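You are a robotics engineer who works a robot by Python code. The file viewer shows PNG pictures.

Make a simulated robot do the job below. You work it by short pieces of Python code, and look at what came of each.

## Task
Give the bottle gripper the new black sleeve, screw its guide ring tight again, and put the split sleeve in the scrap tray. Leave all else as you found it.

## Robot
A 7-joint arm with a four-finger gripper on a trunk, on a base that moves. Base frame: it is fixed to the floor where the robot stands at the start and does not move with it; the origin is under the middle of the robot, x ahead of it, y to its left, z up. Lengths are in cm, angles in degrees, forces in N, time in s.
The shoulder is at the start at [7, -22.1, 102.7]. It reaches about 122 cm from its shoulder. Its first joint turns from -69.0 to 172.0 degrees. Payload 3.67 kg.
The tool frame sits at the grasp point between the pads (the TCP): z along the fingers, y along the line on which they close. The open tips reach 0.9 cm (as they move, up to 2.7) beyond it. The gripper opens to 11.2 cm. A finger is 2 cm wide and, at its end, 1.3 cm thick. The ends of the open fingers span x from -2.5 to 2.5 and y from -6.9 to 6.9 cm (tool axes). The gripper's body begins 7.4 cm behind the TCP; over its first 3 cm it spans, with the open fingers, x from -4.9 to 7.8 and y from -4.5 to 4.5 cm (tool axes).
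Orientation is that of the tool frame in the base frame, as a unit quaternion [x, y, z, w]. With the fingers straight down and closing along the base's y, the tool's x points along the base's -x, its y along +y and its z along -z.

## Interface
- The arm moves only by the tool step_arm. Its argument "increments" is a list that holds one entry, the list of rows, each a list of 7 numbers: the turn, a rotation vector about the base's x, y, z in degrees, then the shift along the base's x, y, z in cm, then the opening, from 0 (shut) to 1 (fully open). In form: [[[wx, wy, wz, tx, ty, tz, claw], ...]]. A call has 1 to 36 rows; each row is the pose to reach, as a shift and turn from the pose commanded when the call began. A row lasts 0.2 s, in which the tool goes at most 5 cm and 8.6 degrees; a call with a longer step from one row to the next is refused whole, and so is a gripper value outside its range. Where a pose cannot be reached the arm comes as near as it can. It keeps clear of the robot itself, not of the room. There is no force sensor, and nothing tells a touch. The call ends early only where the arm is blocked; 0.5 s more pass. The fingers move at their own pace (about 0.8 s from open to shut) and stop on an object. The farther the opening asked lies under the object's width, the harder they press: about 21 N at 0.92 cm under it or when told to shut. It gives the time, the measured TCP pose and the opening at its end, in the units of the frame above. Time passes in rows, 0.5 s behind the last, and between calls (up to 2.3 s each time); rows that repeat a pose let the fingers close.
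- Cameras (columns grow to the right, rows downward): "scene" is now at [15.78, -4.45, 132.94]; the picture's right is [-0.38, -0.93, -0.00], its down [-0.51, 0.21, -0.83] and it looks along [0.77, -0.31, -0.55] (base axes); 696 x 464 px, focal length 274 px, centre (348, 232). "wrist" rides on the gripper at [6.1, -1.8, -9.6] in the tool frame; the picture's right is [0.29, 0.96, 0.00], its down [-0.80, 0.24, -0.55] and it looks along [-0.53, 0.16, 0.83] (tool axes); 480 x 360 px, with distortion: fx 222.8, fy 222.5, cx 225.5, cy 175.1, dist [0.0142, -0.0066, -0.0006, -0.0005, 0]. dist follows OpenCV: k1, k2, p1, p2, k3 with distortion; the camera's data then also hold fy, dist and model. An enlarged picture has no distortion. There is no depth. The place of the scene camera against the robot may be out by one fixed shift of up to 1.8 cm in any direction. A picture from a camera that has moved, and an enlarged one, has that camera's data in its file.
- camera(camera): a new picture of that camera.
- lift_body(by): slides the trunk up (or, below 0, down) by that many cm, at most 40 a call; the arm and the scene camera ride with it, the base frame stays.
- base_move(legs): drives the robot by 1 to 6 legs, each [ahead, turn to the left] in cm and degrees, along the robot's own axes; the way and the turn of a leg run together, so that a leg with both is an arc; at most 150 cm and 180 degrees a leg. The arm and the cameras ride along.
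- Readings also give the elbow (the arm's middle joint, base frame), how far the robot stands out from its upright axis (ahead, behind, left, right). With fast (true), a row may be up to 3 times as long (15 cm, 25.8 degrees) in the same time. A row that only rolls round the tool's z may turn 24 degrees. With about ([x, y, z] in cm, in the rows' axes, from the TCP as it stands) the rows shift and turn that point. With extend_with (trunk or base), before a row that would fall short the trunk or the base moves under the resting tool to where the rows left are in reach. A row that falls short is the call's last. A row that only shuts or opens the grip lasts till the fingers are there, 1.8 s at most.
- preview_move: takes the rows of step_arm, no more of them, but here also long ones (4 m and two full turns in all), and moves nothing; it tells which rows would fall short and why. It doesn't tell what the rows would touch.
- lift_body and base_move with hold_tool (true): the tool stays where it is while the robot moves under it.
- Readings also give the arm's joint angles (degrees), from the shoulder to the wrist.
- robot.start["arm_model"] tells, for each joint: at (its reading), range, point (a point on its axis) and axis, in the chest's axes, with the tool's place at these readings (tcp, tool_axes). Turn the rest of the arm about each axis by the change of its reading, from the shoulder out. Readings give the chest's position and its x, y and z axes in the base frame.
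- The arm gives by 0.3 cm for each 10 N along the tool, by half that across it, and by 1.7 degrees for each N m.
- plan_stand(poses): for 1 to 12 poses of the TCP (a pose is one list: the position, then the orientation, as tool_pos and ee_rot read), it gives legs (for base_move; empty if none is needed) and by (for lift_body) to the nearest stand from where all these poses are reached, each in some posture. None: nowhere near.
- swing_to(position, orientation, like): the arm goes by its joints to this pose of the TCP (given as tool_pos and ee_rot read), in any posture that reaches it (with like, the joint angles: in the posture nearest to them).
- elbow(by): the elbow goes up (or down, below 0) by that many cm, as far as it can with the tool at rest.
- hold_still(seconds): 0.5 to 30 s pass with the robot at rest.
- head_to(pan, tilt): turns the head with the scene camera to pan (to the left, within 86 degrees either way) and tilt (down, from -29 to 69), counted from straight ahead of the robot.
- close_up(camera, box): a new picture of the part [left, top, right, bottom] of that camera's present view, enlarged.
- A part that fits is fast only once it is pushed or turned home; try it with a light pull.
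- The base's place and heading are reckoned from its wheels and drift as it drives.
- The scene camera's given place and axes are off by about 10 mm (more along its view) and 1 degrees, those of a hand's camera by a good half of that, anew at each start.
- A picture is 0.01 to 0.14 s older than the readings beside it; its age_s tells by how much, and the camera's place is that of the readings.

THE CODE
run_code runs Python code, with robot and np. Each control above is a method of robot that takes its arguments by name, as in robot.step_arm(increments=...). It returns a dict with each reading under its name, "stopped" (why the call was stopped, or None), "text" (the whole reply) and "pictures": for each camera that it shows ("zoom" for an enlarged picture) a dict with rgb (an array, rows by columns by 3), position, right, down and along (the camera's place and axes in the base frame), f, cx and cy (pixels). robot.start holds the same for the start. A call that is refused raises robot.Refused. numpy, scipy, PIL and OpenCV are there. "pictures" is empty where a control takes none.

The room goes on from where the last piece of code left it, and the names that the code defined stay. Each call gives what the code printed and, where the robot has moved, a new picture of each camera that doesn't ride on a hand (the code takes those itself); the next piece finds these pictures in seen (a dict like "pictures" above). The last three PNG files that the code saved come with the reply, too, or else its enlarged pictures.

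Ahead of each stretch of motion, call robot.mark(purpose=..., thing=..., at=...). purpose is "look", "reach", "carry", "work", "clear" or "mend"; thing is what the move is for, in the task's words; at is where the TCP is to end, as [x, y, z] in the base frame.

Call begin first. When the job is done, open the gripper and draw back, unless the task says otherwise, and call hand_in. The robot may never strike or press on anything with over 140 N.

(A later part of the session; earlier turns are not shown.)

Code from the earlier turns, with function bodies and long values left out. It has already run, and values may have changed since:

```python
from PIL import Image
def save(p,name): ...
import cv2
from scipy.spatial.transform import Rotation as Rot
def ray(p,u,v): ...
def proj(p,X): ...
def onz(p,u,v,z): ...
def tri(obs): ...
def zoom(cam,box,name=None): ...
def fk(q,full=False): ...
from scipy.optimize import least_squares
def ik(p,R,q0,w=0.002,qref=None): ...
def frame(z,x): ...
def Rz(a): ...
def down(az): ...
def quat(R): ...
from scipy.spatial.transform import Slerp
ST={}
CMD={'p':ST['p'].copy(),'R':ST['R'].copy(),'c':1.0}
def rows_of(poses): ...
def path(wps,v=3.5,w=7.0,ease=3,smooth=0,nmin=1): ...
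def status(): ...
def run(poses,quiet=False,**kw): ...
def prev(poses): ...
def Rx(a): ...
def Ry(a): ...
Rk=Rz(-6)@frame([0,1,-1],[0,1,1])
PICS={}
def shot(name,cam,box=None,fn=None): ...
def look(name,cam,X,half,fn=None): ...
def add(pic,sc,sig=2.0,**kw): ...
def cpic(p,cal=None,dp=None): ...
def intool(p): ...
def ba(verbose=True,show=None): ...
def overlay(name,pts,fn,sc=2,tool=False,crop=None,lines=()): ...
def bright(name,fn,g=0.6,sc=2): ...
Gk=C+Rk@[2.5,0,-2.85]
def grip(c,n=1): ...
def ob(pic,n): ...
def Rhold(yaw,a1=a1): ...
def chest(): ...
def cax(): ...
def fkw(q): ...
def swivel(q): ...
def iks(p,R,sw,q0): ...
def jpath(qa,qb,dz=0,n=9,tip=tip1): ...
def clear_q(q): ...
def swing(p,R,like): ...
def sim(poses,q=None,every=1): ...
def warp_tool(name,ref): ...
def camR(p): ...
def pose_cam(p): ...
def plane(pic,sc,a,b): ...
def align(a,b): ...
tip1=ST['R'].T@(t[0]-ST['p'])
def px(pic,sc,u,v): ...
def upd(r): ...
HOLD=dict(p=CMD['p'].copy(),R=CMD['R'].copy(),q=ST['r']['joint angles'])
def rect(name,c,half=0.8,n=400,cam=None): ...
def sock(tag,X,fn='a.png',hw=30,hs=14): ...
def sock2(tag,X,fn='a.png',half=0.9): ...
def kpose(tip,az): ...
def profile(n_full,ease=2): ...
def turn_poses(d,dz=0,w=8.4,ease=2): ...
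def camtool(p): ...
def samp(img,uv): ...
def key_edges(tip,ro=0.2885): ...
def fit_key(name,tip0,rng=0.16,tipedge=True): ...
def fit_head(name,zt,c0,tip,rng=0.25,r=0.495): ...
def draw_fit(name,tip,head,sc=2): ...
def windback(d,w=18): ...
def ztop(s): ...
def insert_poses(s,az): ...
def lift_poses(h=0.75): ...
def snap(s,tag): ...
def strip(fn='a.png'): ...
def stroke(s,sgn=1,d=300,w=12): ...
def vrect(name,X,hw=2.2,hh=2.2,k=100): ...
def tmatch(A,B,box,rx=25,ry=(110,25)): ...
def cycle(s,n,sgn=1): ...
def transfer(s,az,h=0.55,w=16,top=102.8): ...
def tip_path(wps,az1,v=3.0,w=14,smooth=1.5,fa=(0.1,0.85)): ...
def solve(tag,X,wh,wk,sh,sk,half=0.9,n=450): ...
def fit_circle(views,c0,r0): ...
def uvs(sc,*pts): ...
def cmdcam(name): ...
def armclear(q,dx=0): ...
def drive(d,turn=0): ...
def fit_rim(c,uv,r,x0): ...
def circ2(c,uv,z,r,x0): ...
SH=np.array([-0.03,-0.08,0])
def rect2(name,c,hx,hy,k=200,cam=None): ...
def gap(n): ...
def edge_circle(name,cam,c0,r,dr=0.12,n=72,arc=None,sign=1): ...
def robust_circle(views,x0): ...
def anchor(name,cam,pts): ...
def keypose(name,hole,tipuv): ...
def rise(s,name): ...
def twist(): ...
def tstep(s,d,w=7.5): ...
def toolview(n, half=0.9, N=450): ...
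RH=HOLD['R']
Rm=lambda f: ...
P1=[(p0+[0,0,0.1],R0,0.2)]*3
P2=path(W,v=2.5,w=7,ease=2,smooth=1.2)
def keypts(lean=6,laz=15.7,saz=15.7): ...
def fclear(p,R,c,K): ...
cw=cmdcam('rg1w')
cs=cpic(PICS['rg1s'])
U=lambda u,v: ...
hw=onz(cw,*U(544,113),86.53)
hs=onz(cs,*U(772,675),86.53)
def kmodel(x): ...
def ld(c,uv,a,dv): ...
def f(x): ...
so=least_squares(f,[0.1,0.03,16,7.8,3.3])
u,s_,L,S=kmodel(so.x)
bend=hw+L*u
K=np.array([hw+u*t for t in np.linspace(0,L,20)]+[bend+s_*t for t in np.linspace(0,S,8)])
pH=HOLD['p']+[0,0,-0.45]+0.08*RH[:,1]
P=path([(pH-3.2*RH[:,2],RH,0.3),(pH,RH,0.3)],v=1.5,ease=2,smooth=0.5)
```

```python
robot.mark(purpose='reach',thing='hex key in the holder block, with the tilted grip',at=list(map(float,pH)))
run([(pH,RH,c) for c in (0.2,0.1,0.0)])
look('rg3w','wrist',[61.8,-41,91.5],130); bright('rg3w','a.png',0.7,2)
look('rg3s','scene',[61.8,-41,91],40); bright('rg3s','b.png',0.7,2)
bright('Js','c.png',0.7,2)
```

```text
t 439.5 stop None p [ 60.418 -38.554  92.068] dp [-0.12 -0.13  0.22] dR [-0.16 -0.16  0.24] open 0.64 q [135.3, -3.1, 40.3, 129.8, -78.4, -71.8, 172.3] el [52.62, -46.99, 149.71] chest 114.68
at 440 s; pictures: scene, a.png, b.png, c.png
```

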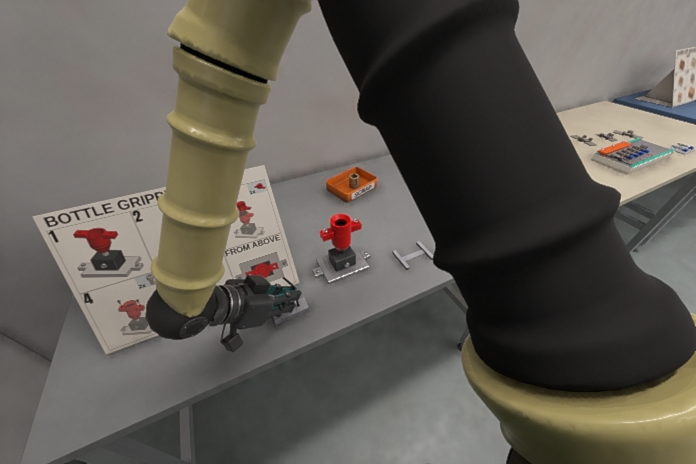

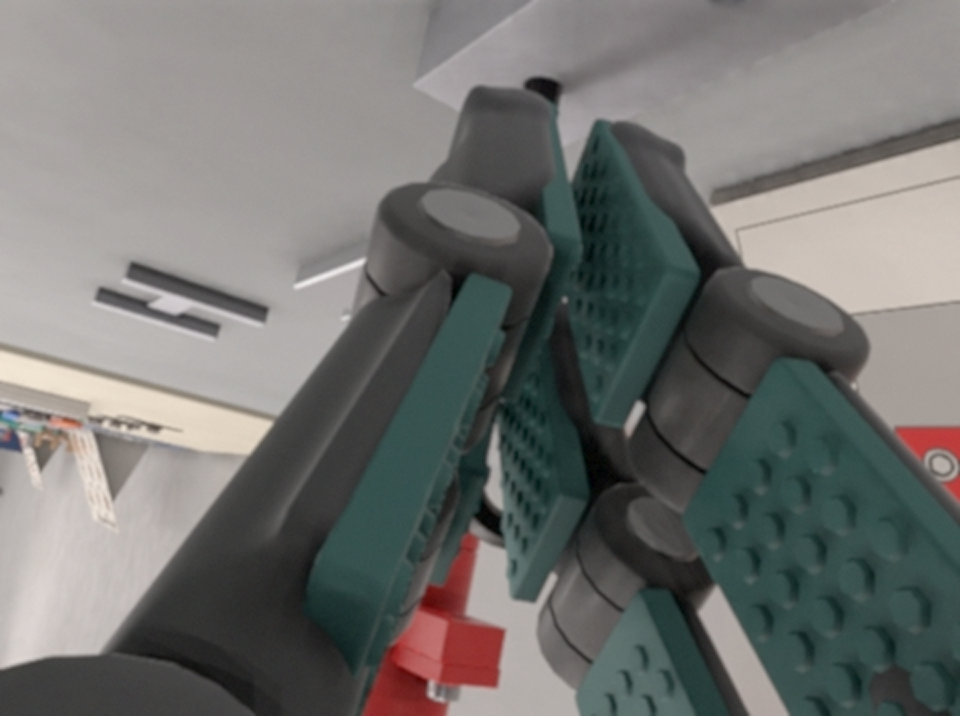

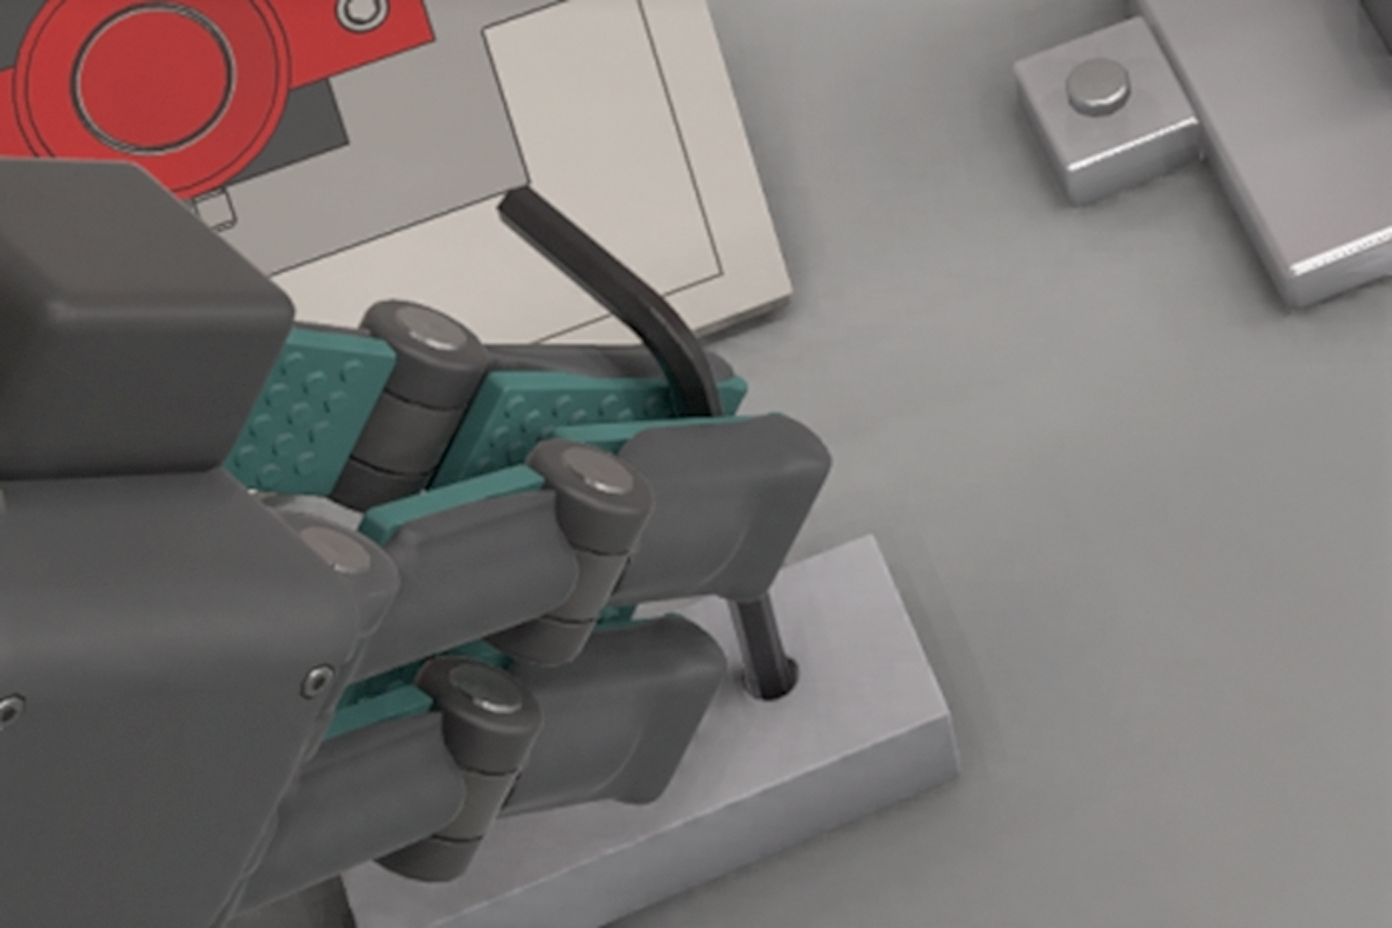

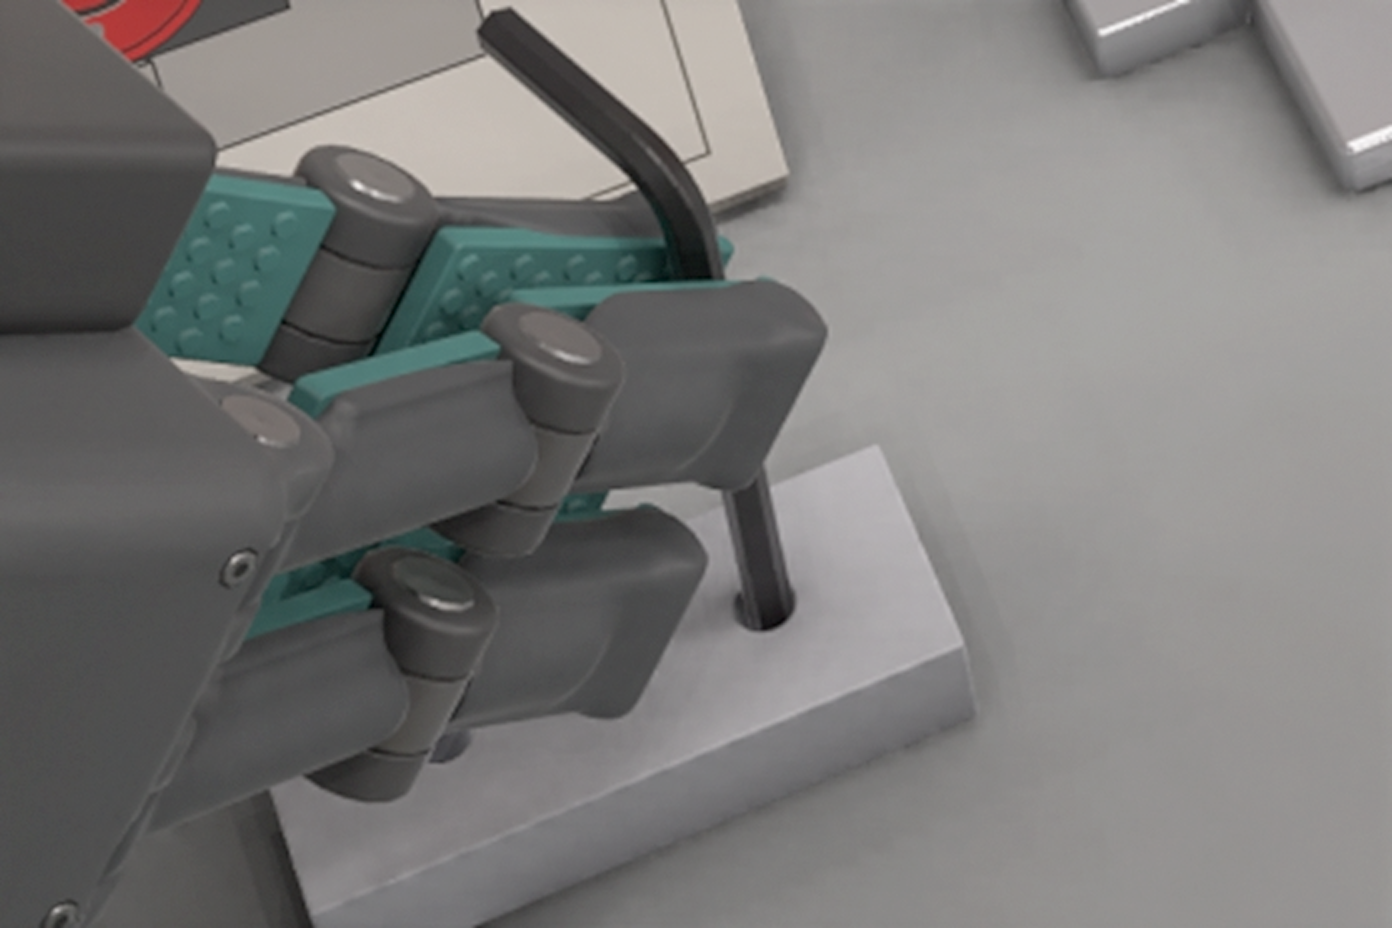

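```python
Rl=Rk.copy()
pL=Gk+SH+[0,-0.3,0.15]
sl2=Slerp([0,1],Rot.from_matrix([RH,Rl])); Rn=lambda f:sl2([f]).as_matrix()[0]
W=[(pH+[0,0,3.0],RH,0),(pH+[-2.5,-3,8.5],Rn(0.06),0),([55.5,-56,102],Rn(0.4),0),([56.3,-73,99],Rn(0.85),0),(pL+[0,0,5.5],Rl,0),(pL+[0,0,3.0],Rl,0)]
P=path(W,v=3.2,w=6.5,ease=3,smooth=1.2); print(len(P))
q=sim(P,every=2)
q=sim([(pL,Rl,0)],q)
prev(P+[(pL,Rl,0)])
print([ (p+R@tip1).round(0) for p,R,_ in P[::3]])
```

```text
21
1 [ 61. -38.  93.] [136.  -3.  41. 130. -78. -72. 172.] 0.0 [ 52. -47. 150.] 26
3 [ 60. -39.  96.] [139.   1.  42. 132. -76. -72. 169.] 0.0 [ 50. -50. 152.] 27
5 [ 58. -43. 100.] [145.  11.  42. 136. -75. -71. 165.] 0.0 [ 45. -59. 155.] 30
7 [ 57. -48. 101.] [148.  25.  38. 140. -77. -66. 159.] 0.0 [ 39. -71. 154.] 38
9 [ 56. -54. 102.] [153.  41.  32. 141. -76. -64. 150.] 0.0 [ 32. -83. 149.] 49
11 [ 56. -59. 101.] [158.  57.  25. 139. -74. -65. 139.] 0.0 [ 24. -92. 141.] 62
13 [ 56. -64. 101.] [163.  72.  20. 134. -70. -69. 128.] 0.0 [ 17. -98. 130.] 75
15 [ 56. -69. 100.] [167.  88.  19. 128. -67. -79. 121.] 0.0 [  12. -100.  117.] 92
17 [ 57. -74.  98.] [166. 100.  22. 120. -63. -85. 115.] 0.0 [ 10. -99. 107.] 102
19 [ 58. -77.  94.] [166. 104.  20. 113. -59. -86. 109.] 0.0 [  9. -98. 103.] 104
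21 [ 58. -78.  92.] [165. 105.  18. 112. -60. -85. 108.] 0.0 [  9. -98. 102.] 104
1 [ 58. -78.  89.] [165. 106.  16. 111. -61. -83. 106.] 0.0 [  8. -98. 101.] 103
every row is in reach
[array([ 61., -41.,  85.]), array([ 60., -43.,  91.]), array([ 57., -48.,  93.]), array([ 56., -54.,  94.]), array([ 56., -60.,  94.]), array([ 57., -66.,  94.]), array([ 58., -70.,  91.])]
at 440 s; pictures: scene
```

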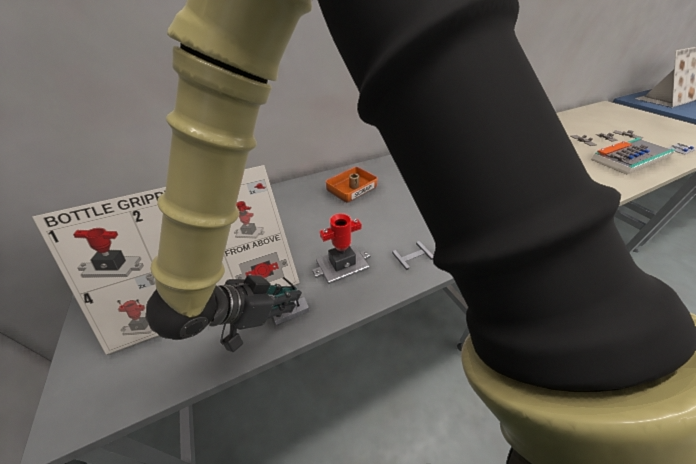

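```python
T=np.array([[8,-98,101],[8,-98,85],[8,-98,0],[30,-98,95],[8,-110,100]],float)
good=[]
for n,p in PICS.items():
    try:
        c=cpic(p); uv=proj(c,T); dep=(T-c['position'])@c['along']; H_,W_=p['rgb'].shape[:2]
        ok=(dep>5)&(uv[:,0]>0)&(uv[:,0]<W_)&(uv[:,1]>0)&(uv[:,1]<H_)
        if ok.sum()>=2: good.append(n); print(n,p['t'],ok,uv.round(0).tolist())
    except Exception as e: pass
print(ST['r'].keys()); print({k:v for k,v in ST['r'].items() if k not in('pictures','text')})
print([ (n,round(p['t'],1)) for n,p in PICS.items() if p['t']<19])
```

```text
dict_keys(['stopped', 'text', 'time', 'tool_pos', 'ee_rot', 'opening', 'joint angles', 'elbow', "joints allow a turn about the tool's z of", 'trunk travel left (down, up)', 'robot x, y, heading', 'stands out', 'chest position', 'chest axes', 'head pan, tilt', 'pictures'])
{'stopped': None, 'time': 439.5, 'tool_pos': [60.42, -38.55, 92.07], 'ee_rot': [0.555, 0.739, -0.228, 0.307], 'opening': 0.64, 'joint angles': [135.3, -3.1, 40.3, 129.8, -78.4, -71.8, 172.3], 'elbow': [52.62, -46.99, 149.71], "joints allow a turn about the tool's z of": [0.0, -340.0], 'trunk travel left (down, up)': [-59.5, 24.5], 'robot x, y, heading': [8.93, -25.12, -6.4], 'stands out': [55.1, 28.0, 30.0, 30.0], 'chest position': [9.49, -25.21, 114.68], 'chest axes': [[0.9938, -0.1107, -0.0002], [0.1107, 0.9938, 0.0002], [0.0001, -0.0002, 1.0]], 'head pan, tilt': [-26.0, 41.9]}
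[('W1k', 13.2), ('S1k', 13.2), ('S1g', 13.2), ('A', 16.5), ('Ak', 16.5), ('B', 18.7), ('Bk', 18.7), ('Bs', 18.7), ('W1', 13.2), ('Bf', 18.7), ('Bsf', 18.7)]
at 440 s; pictures: none, as the robot has not moved
```

```python
for k,p in robot.start['pictures'].items():
    print(k,p['position'],p['along'],proj(p,T).round(0).tolist())
    Image.fromarray(cv2.resize(p['rgb'],None,fx=2,fy=2,interpolation=cv2.INTER_CUBIC)).save('a.png' if k=='scene' else 'b.png')
bright('W1','c.png',0.8,2)
```

```text
scene [ 15.78  -4.45 132.94] [ 0.77  -0.314 -0.555] [[944.0, 305.0], [839.0, 365.0], [601.0, 500.0], [710.0, 253.0], [955.0, 288.0]]
wrist [ 36.74 -61.36 122.72] [ 0.531  0.159 -0.832] [[-1083486.0, -1759956.0], [3505.0, 6585.0], [151.0, -101.0], [-2.0, -27.0], [-657506.0, -806461.0]]
at 440 s; pictures: a.png, b.png, c.png
```

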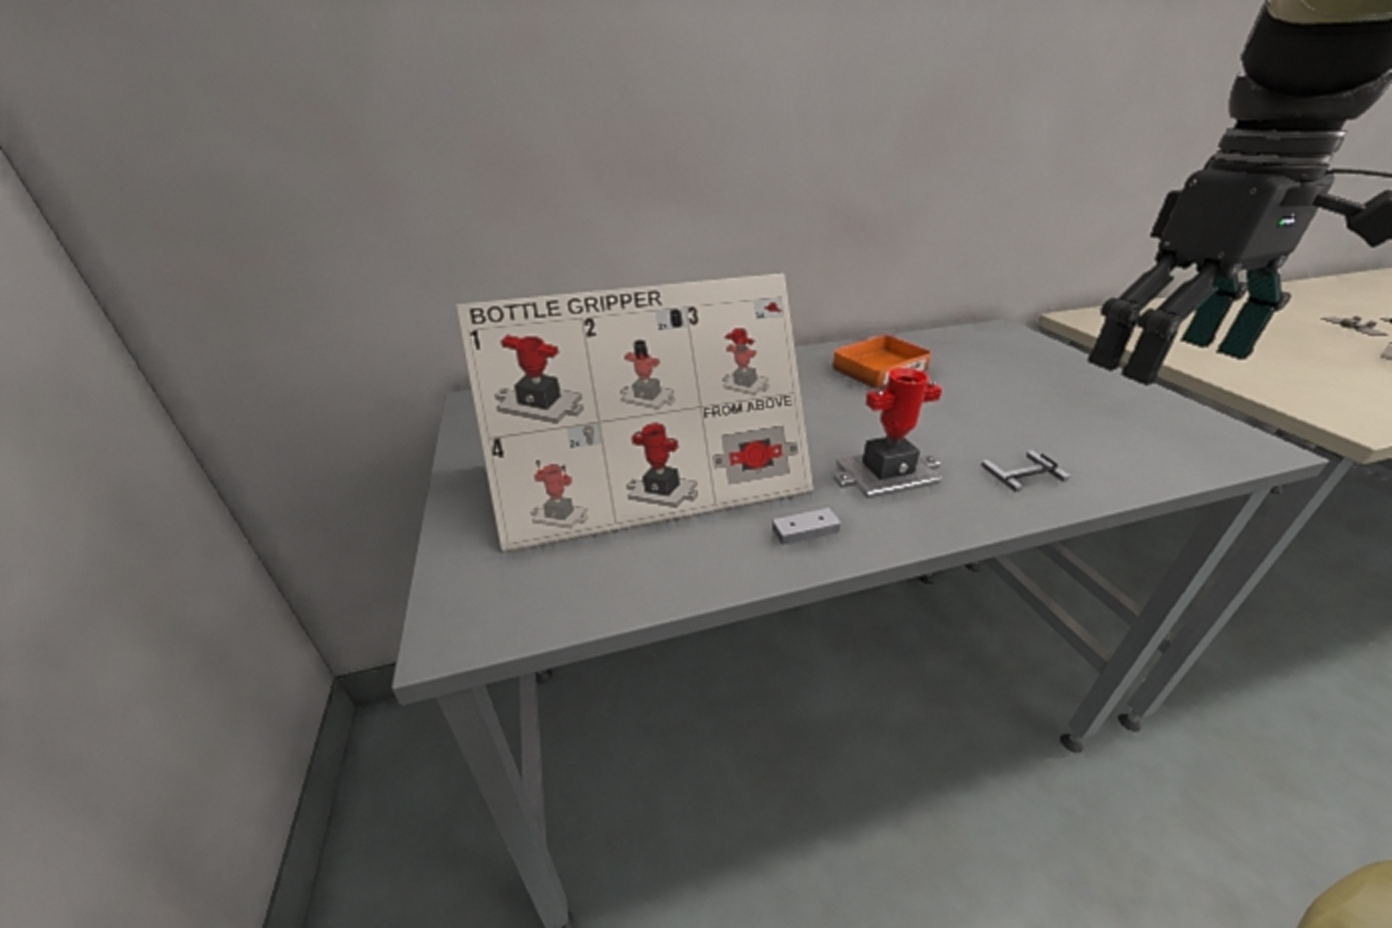

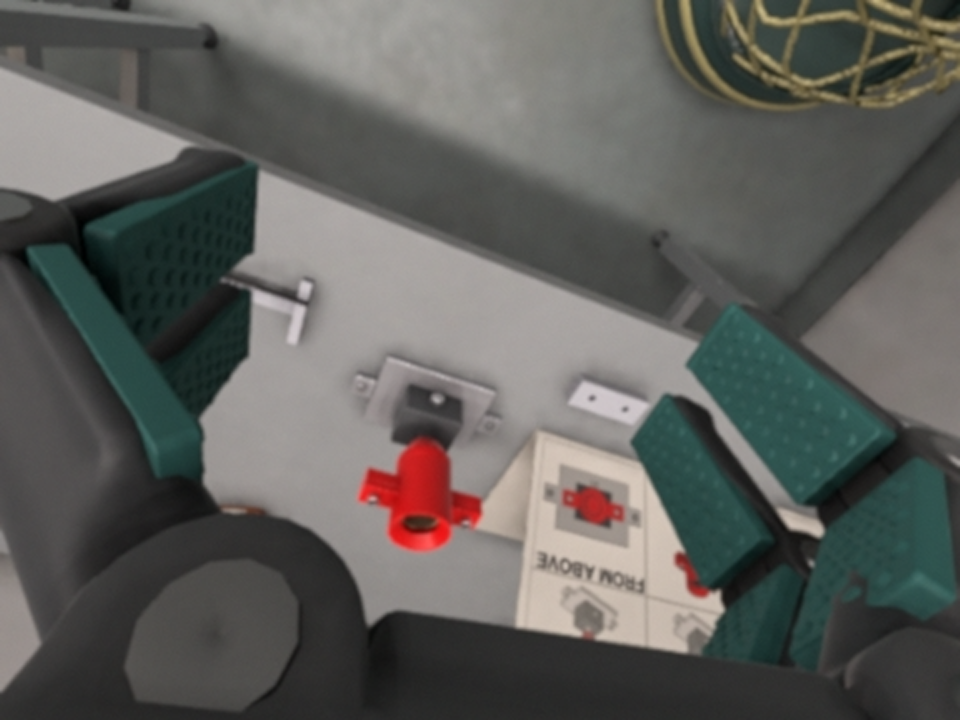

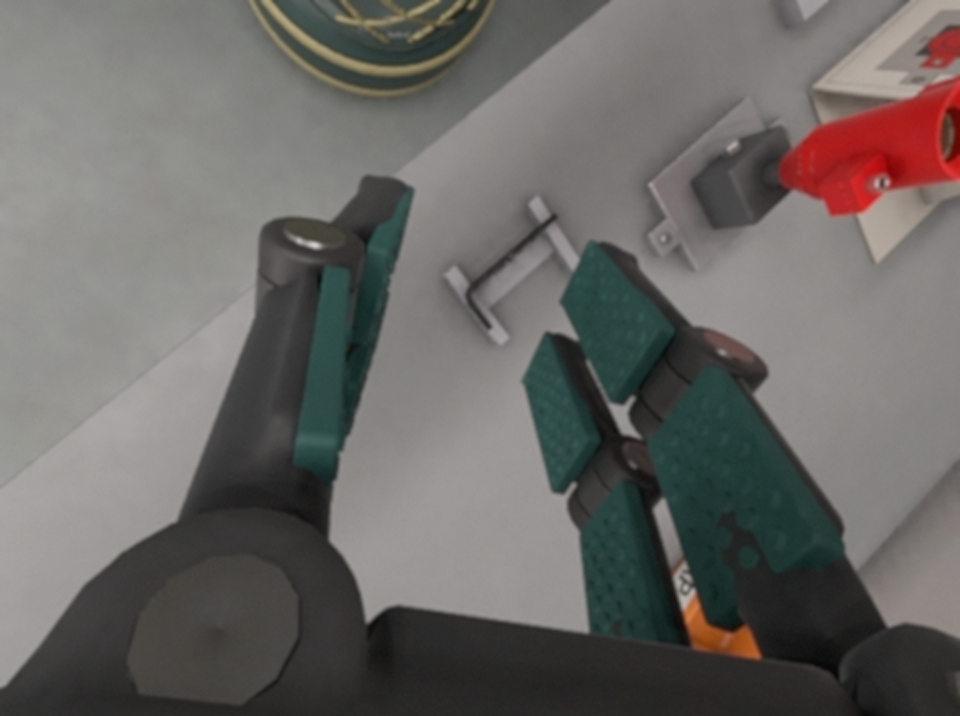

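```python
c=cpic(PICS['W1'])
print([onz(c,u,v,0).round(0) for u,v in [(0,0),(0,120),(0,240),(120,0)]], proj(c,np.array([[8,-98,0],[0,-110,0],[20,-110,0.]])).round(0))
```

```text
[array([  49., -198.,    0.]), array([ 113., -221.,    0.]), array([ 235., -263.,    0.]), array([  38., -142.,    0.])] [[ 222.  -66.]
 [ 196. -103.]
 [ 191.  -35.]]
at 440 s; pictures: none, as the robot has not moved
```

```python
q0=np.array([165,105,18,112,-60,-85,108.])
pP=pL+[0,0,5.5]
for sw in (100,90,80,70,60,50):
    q0,e=iks(pP,Rl,sw,q0); qf,e2=iks(pL,Rl,sw,q0); print(sw,q0.round(0),round(e,2),fkw(q0)[2][3].round(0),qf.round(0),round(e2,2))
    if sw==80: q80=q0.copy()
    if sw==70: q70=q0.copy()
qa=sim(path([(pH+[0,0,3.0],RH,0),(pH+[-3,-3,9.5],Rn(0.06),0)],v=3,ease=2,smooth=1),every=10)
jpath(qa,q80)
```

```text
100 [160. 101.  23. 112. -56. -83. 107.] 0.0 [  8. -99. 106.] [163. 104.  17. 111. -60. -81. 104.] 0.0
90 [122.  95.  55. 112. -50. -76. 102.] 0.0 [   8. -100.  112.] [146.  97.  27. 111. -53. -74. 100.] 0.0
80 [ 28.  96. 142. 112. -43. -70.  95.] 0.0 [   9. -100.  119.] [ 45.  93. 122. 111. -46. -68.  94.] 0.0
70 [ 23.  97. 147. 112. -41. -69.  94.] 0.08 [   9. -100.  120.] [ 17.  96. 147. 111. -43. -65.  91.] 0.05
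60 [ 22.  98. 147. 112. -41. -68.  94.] 0.17 [   9. -100.  120.] [ 17.  96. 147. 112. -43. -65.  91.] 0.14
50 [ 22.  98. 147. 113. -41. -68.  94.] 0.26 [  9. -99. 121.] [ 17.  96. 147. 112. -43. -65.  91.] 0.23
1 [ 61. -38.  93.] [136.  -3.  41. 130. -78. -72. 171.] 0.0 [ 52. -47. 150.] 26
6 [ 58. -41. 101.] [146.   9.  44. 136. -73. -73. 165.] 0.0 [ 45. -57. 156.] 29
0.0 [ 58. -41. 101.] tip [ 58. -44.  94.] cam [ 52. -30. 104.] z [ 0.18 -0.61 -0.77] el [ 45. -57. 156.] wr [ 54. -28. 118.]
0.12 [ 56. -35.  98.] tip [ 55. -34.  90.] cam [ 51. -25. 105.] z [-0.   -0.32 -0.95] el [ 51. -67. 146.] wr [ 56. -27. 119.]
0.25 [ 56. -31.  97.] tip [ 53. -28.  90.] cam [ 52. -25. 108.] z [-0.19 -0.01 -0.98] el [ 53. -76. 134.] wr [ 60. -31. 119.]
0.38 [ 57. -32.  98.] tip [ 54. -27.  92.] cam [ 56. -29. 110.] z [-0.31  0.29 -0.91] el [ 51. -84. 122.] wr [ 64. -38. 118.]
0.5 [ 60. -37.  97.] tip [ 57. -31.  93.] cam [ 60. -37. 110.] z [-0.33  0.53 -0.78] el [ 44. -91. 113.] wr [ 67. -49. 114.]
0.62 [ 62. -46.  95.] tip [ 60. -38.  93.] cam [ 62. -48. 108.] z [-0.26  0.7  -0.67] el [ 34. -95. 108.] wr [ 68. -61. 110.]
0.75 [ 62. -57.  93.] tip [ 61. -49.  91.] cam [ 61. -60. 106.] z [-0.13  0.78 -0.62] el [ 24. -99. 107.] wr [ 65. -74. 107.]
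0.88 [ 60. -68.  93.] tip [ 60. -60.  91.] cam [ 59. -71. 105.] z [-0.01  0.77 -0.63] el [  15. -100.  111.] wr [ 60. -85. 107.]
1.0 [ 58. -78.  95.] tip [ 58. -70.  92.] cam [ 56. -79. 107.] z [ 0.07  0.7  -0.71] el [   9. -100.  119.] wr [ 56. -93. 110.]
at 440 s; pictures: none, as the robot has not moved
```

```python
robot.mark(purpose='carry',thing='hex key back to its rest',at=list(map(float,pL)))
Pa=path([(pH+[0,0,1.7],RH,0)],v=0.9,ease=0)[:0]+path([(pH+[0,0,3.5],RH,0),(pH+[-2.5,-3,8.5],Rn(0.06),0),([55.5,-56,102],Rn(0.4),0)],v=3.0,w=6.5,ease=3,smooth=1.0)
print([(p-pH).round(2).tolist() for p,_,_ in Pa[:4]])
run(Pa)
shot('mid','wrist'); overlay('mid',[np.array([8,-98,0.]),np.array([8,-98,50.]),np.array([8,-98,85.])],'a.png')
look('mids','scene',CMD['p']+[0,0,-3],50); bright('mids','b.png',0.7,2)
```

```text
[[0.0, 0.0, 0.69], [-0.03, -0.04, 2.04], [-0.46, -0.56, 3.87], [-1.33, -1.59, 6.15]]
t 442.4 stop None p [ 55.491 -56.08  102.168] dp [-0.01 -0.08  0.17] dR [ 0.07 -0.1  -0.05] open 0.64 q [155.8, 47.1, 28.8, 140.7, -75.2, -64.0, 145.1] el [27.59, -87.06, 146.72] chest 114.69
at 442 s; pictures: scene, a.png, b.png
```

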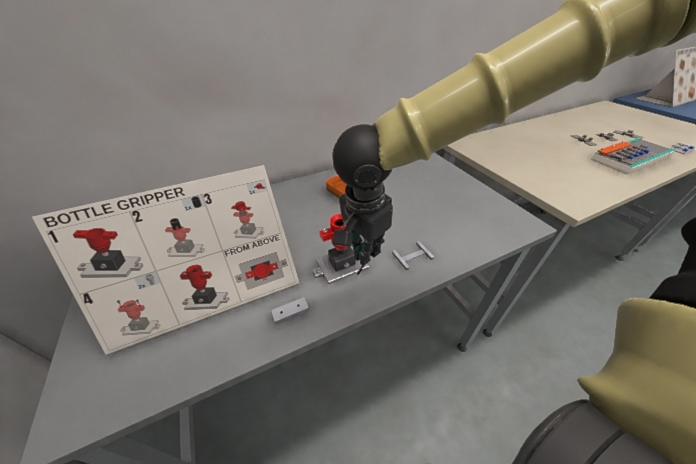

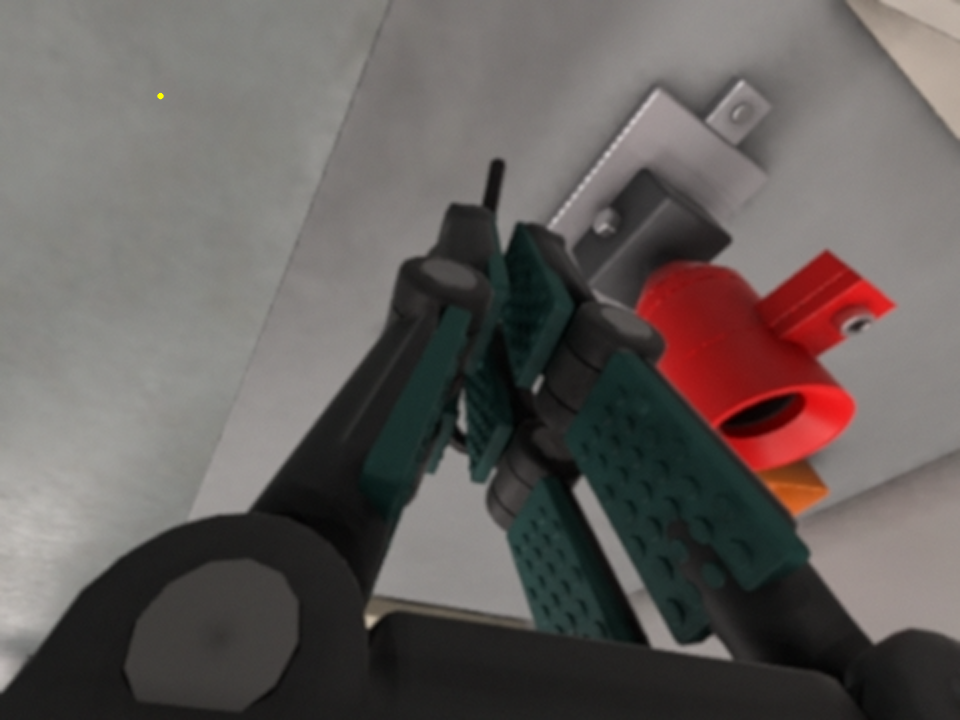

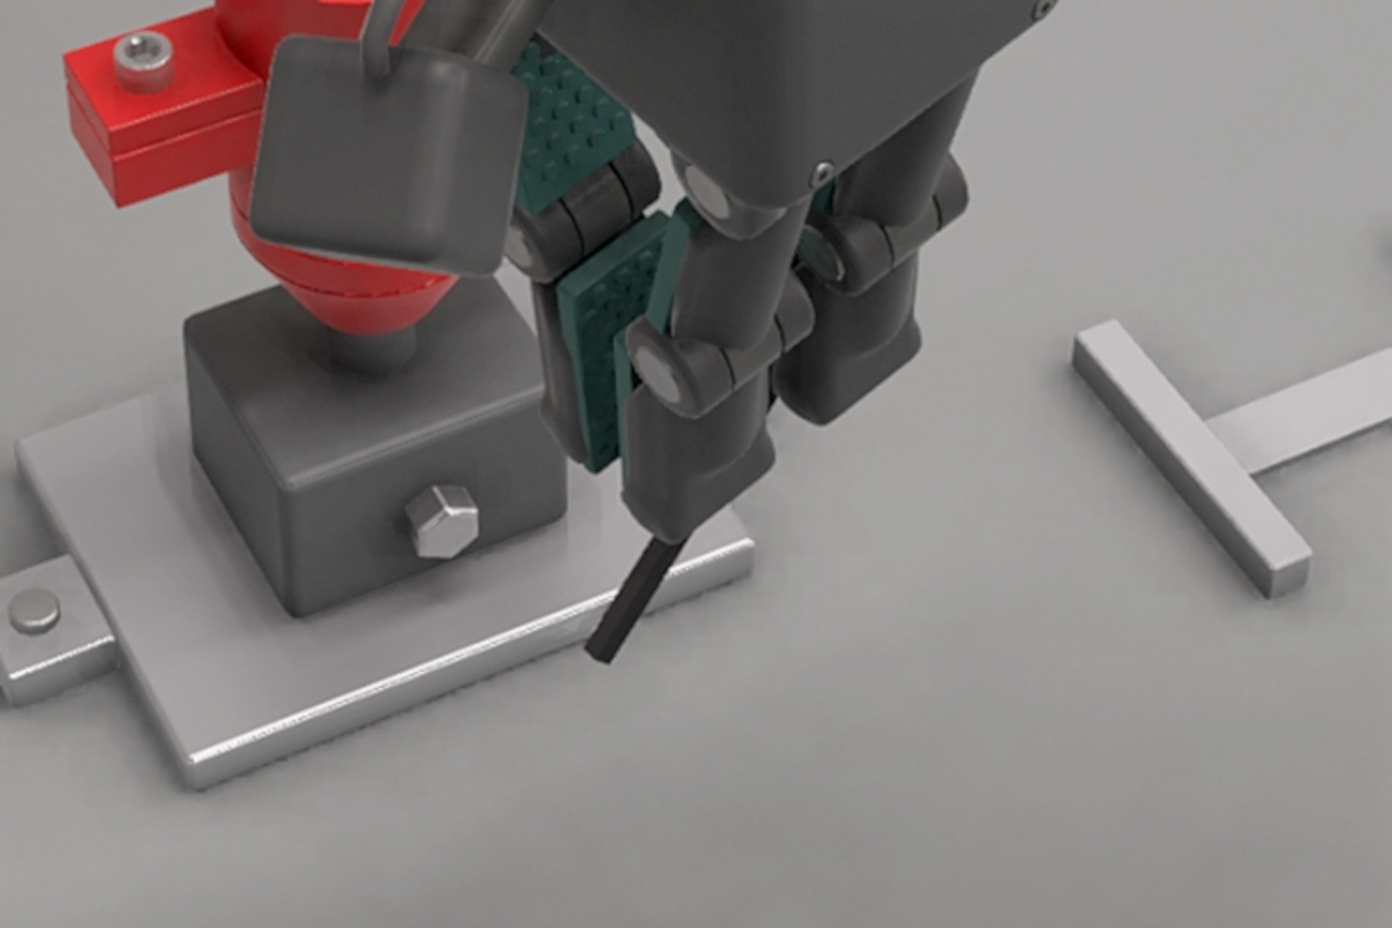

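```python
robot.mark(purpose='carry',thing='hex key back to its rest',at=list(map(float,pL)))
Pb=path([([56.3,-72,99],Rn(0.82),0),(pL+[0,0,5.0],Rl,0),(pL+[0,0,1.8],Rl,0)],v=3.0,w=6.5,ease=3,smooth=1.2)
run(Pb)
look('ly1s','scene',[58,-75,87],36); bright('ly1s','a.png',0.7,2)
shot('ly1f','wrist'); look('ly1w','wrist',CMD['p']+CMD['R']@[0.5,0,4],100); bright('ly1w','b.png',0.7,2)
bright('Ds','c.png',0.7,2)
```

```text
t 445.9 stop None p [ 57.558 -77.54   91.194] dp [-0.1   0.04  0.13] dR [-0.16  0.05 -0.31] open 0.64 q [148.4, 97.9, 27.8, 112.1, -54.2, -76.4, 102.3] el [8.36, -99.08, 108.33] chest 114.63
at 446 s; pictures: scene, a.png, b.png, c.png
```

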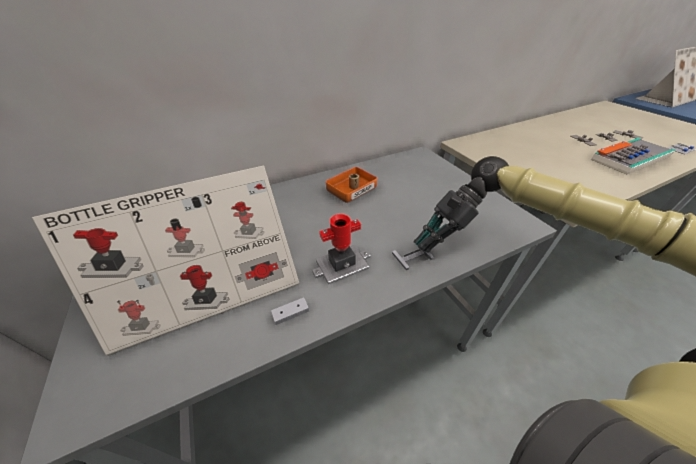

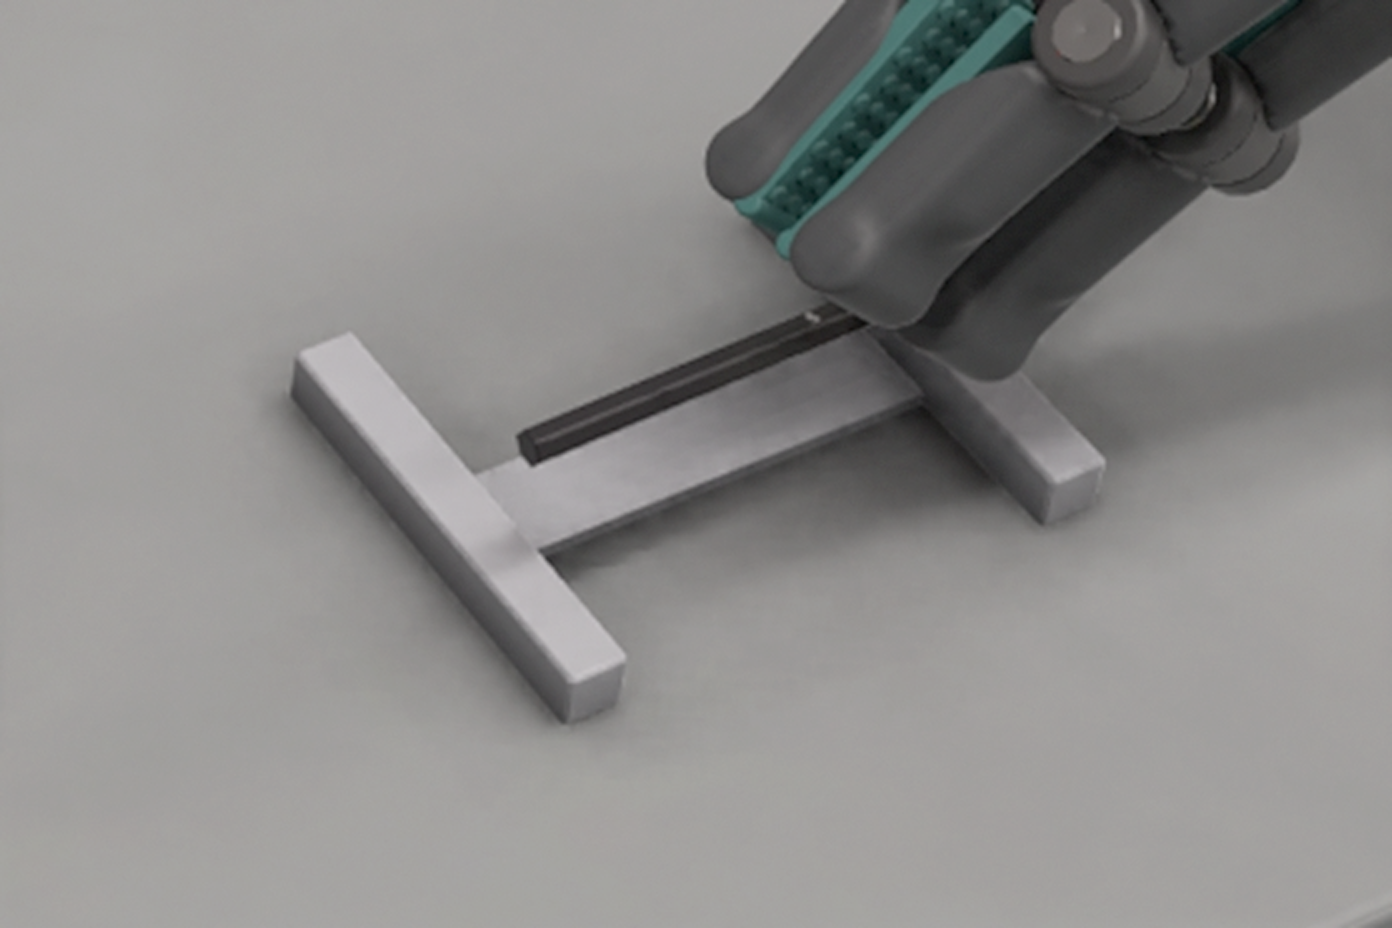

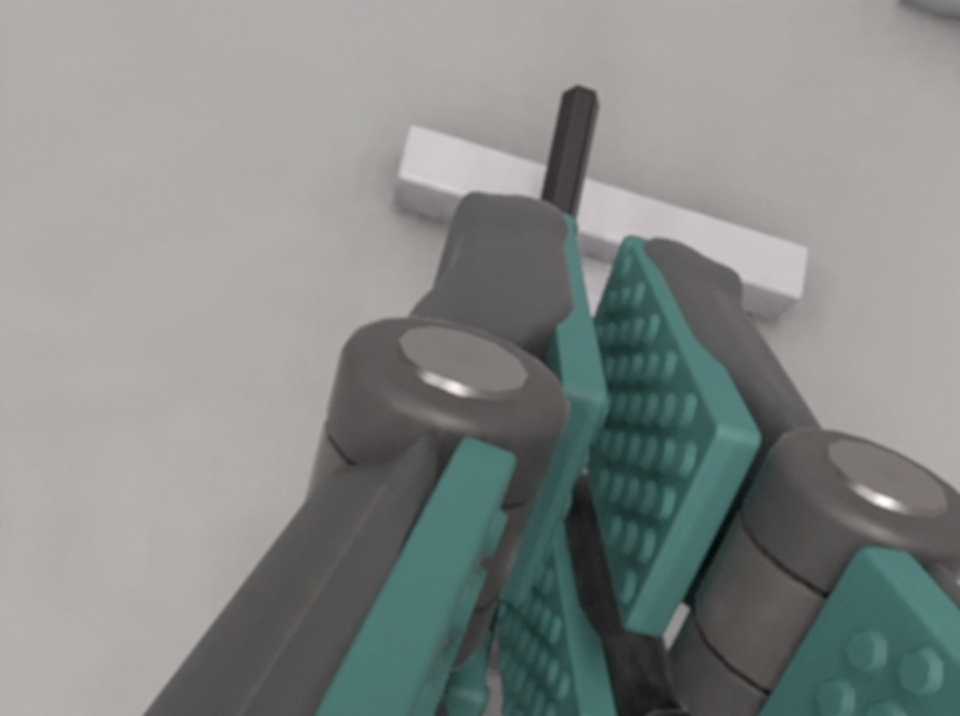

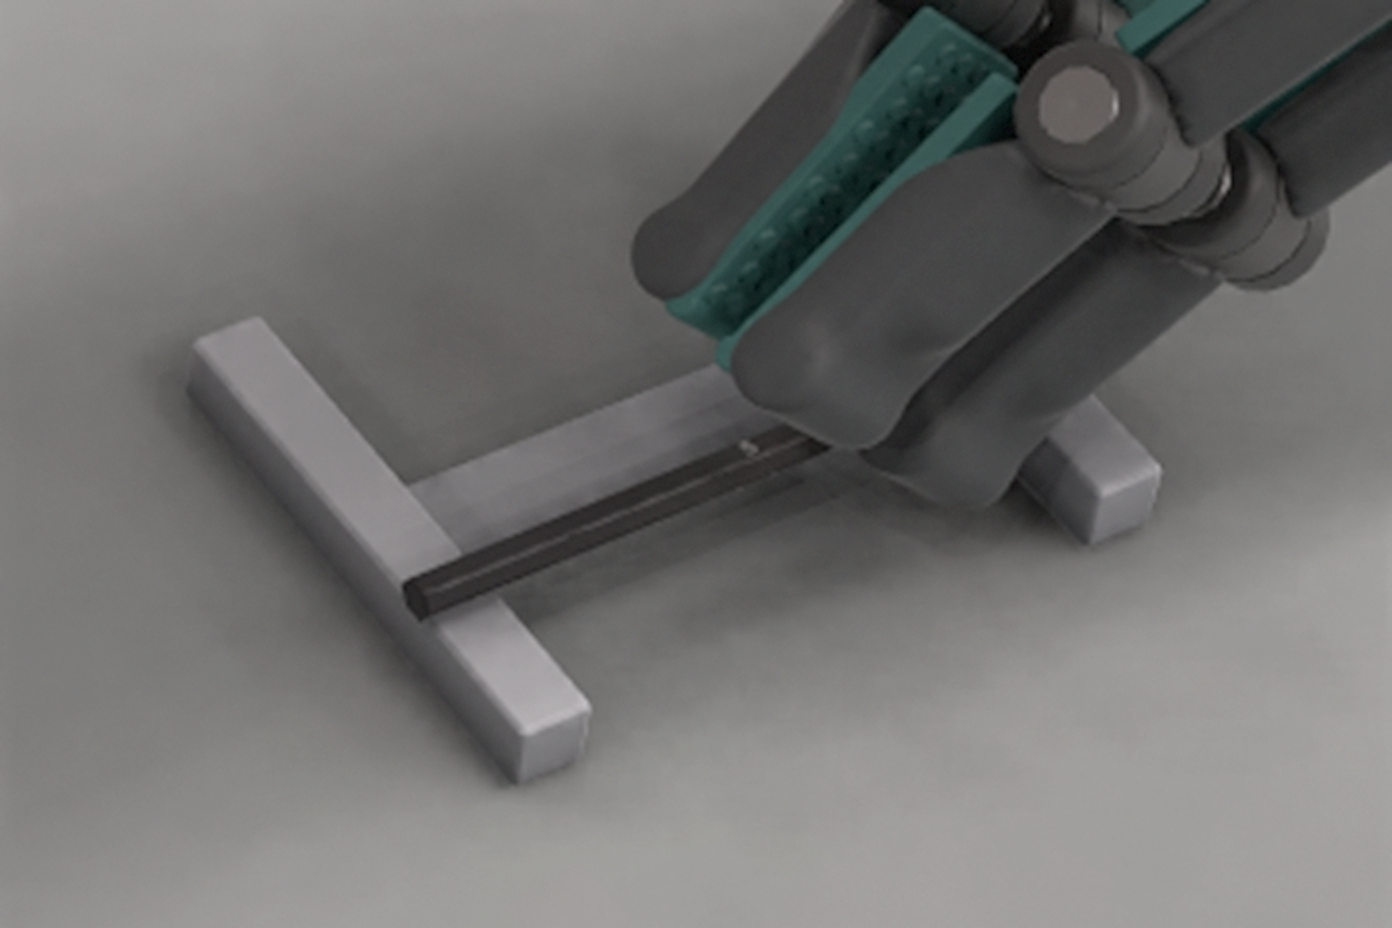

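```python
cs=cpic(PICS['ly1s']); cw=cmdcam('ly1w'); c0=cpic(PICS['Ds'])
rs=np.array([onz(cs,*U(*x),85.98) for x in [(298,356),(350,333),(626,657),(570,682)]])
rw=np.array([onz(cw,*U(*x),85.98) for x in [(807,248),(800,297),(398,178),(413,127)]])
r0=np.array([onz(c0,*U(*x),85.98) for x in [(197,343),(260,317),(590,708),(525,735)]])
print(rs,rw,r0,sep='\n')
tip0=onz(c0,*U(415,600),86.23)-r0.mean(0)
cs2=dict(cs); cs2['position']=cs['position']-rs.mean(0); cw2=dict(cw); cw2['position']=cw['position']-rw.mean(0)
tipn,res=tri([(cs2,*U(527,447)),(cw2,*U(581,95))]); print('orig',tip0,'now',tipn,res,'move',tip0-tipn)
print('tip in tool',(tipn+rw.mean(0)-CMD['p'])@CMD['R'])
# the '5' mark for slope
m0=onz(c0,*U(748,447),86.48)-r0.mean(0); o,d=ray(cs2,*U(812,317)); 
Lm=np.linalg.norm(m0-tip0); t=least_squares(lambda t:np.linalg.norm(o+t[0]*d-tipn)-Lm,[np.linalg.norm(o-tipn)+2]).x[0]
print(m0-tip0, onz(cs2,*U(812,317),tipn[2]+0.25)-tipn)
look('ly1g','scene',[58,-78,88],20,'a.png')
```

```text
[[ 63.111 -70.913  85.98 ]
 [ 63.057 -71.838  85.98 ]
 [ 56.28  -71.033  85.98 ]
 [ 56.361 -70.097  85.98 ]]
[[ 63.071 -70.813  85.98 ]
 [ 62.983 -71.711  85.98 ]
 [ 56.161 -71.039  85.98 ]
 [ 56.294 -70.128  85.98 ]]
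[[ 63.199 -70.895  85.98 ]
 [ 63.122 -71.811  85.98 ]
 [ 56.296 -70.977  85.98 ]
 [ 56.395 -70.09   85.98 ]]
orig [-1.279  0.73   0.25 ] now [-1.296  0.256  2.454] [0.011, 0.011] move [ 0.017  0.473 -2.204]
tip in tool [ 3.046 -0.05   6.772]
[-0.456 -4.674  0.25 ] [-0.442 -4.738  0.25 ]
at 446 s; pictures: a.png
```

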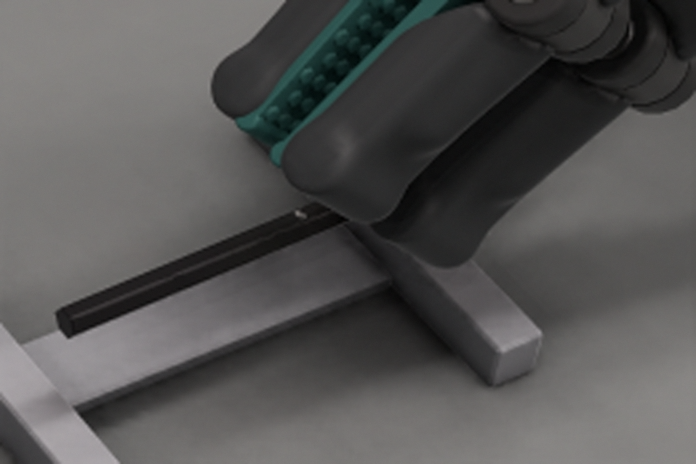

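```python
pD=CMD['p']+[0.02,0.47,-2.08]
robot.mark(purpose='carry',thing='hex key back to its rest',at=list(map(float,pD)))
p0=CMD['p'].copy()
run([(p0+(pD-p0)*np.array([fx,fx,fz]),Rl,0) for fx,fz in ((0.4,0.15),(0.85,0.45),(1,0.75),(1,0.93),(1,1))])
look('ly2s','scene',[58,-75,87],36); bright('ly2s','a.png',0.7,2)
look('ly2w','wrist',CMD['p']+CMD['R']@[0.5,0,4],100); bright('ly2w','b.png',0.7,2)
```

```text
t 447.4 stop None p [ 57.699 -77.107  89.166] dp [ 0.02 -0.    0.18] dR [-0.17  0.   -0.34] open 0.64 q [147.4, 97.1, 25.8, 112.2, -54.2, -73.7, 100.7] el [8.3, -99.74, 108.93] chest 114.63
at 447 s; pictures: scene, a.png, b.png
```

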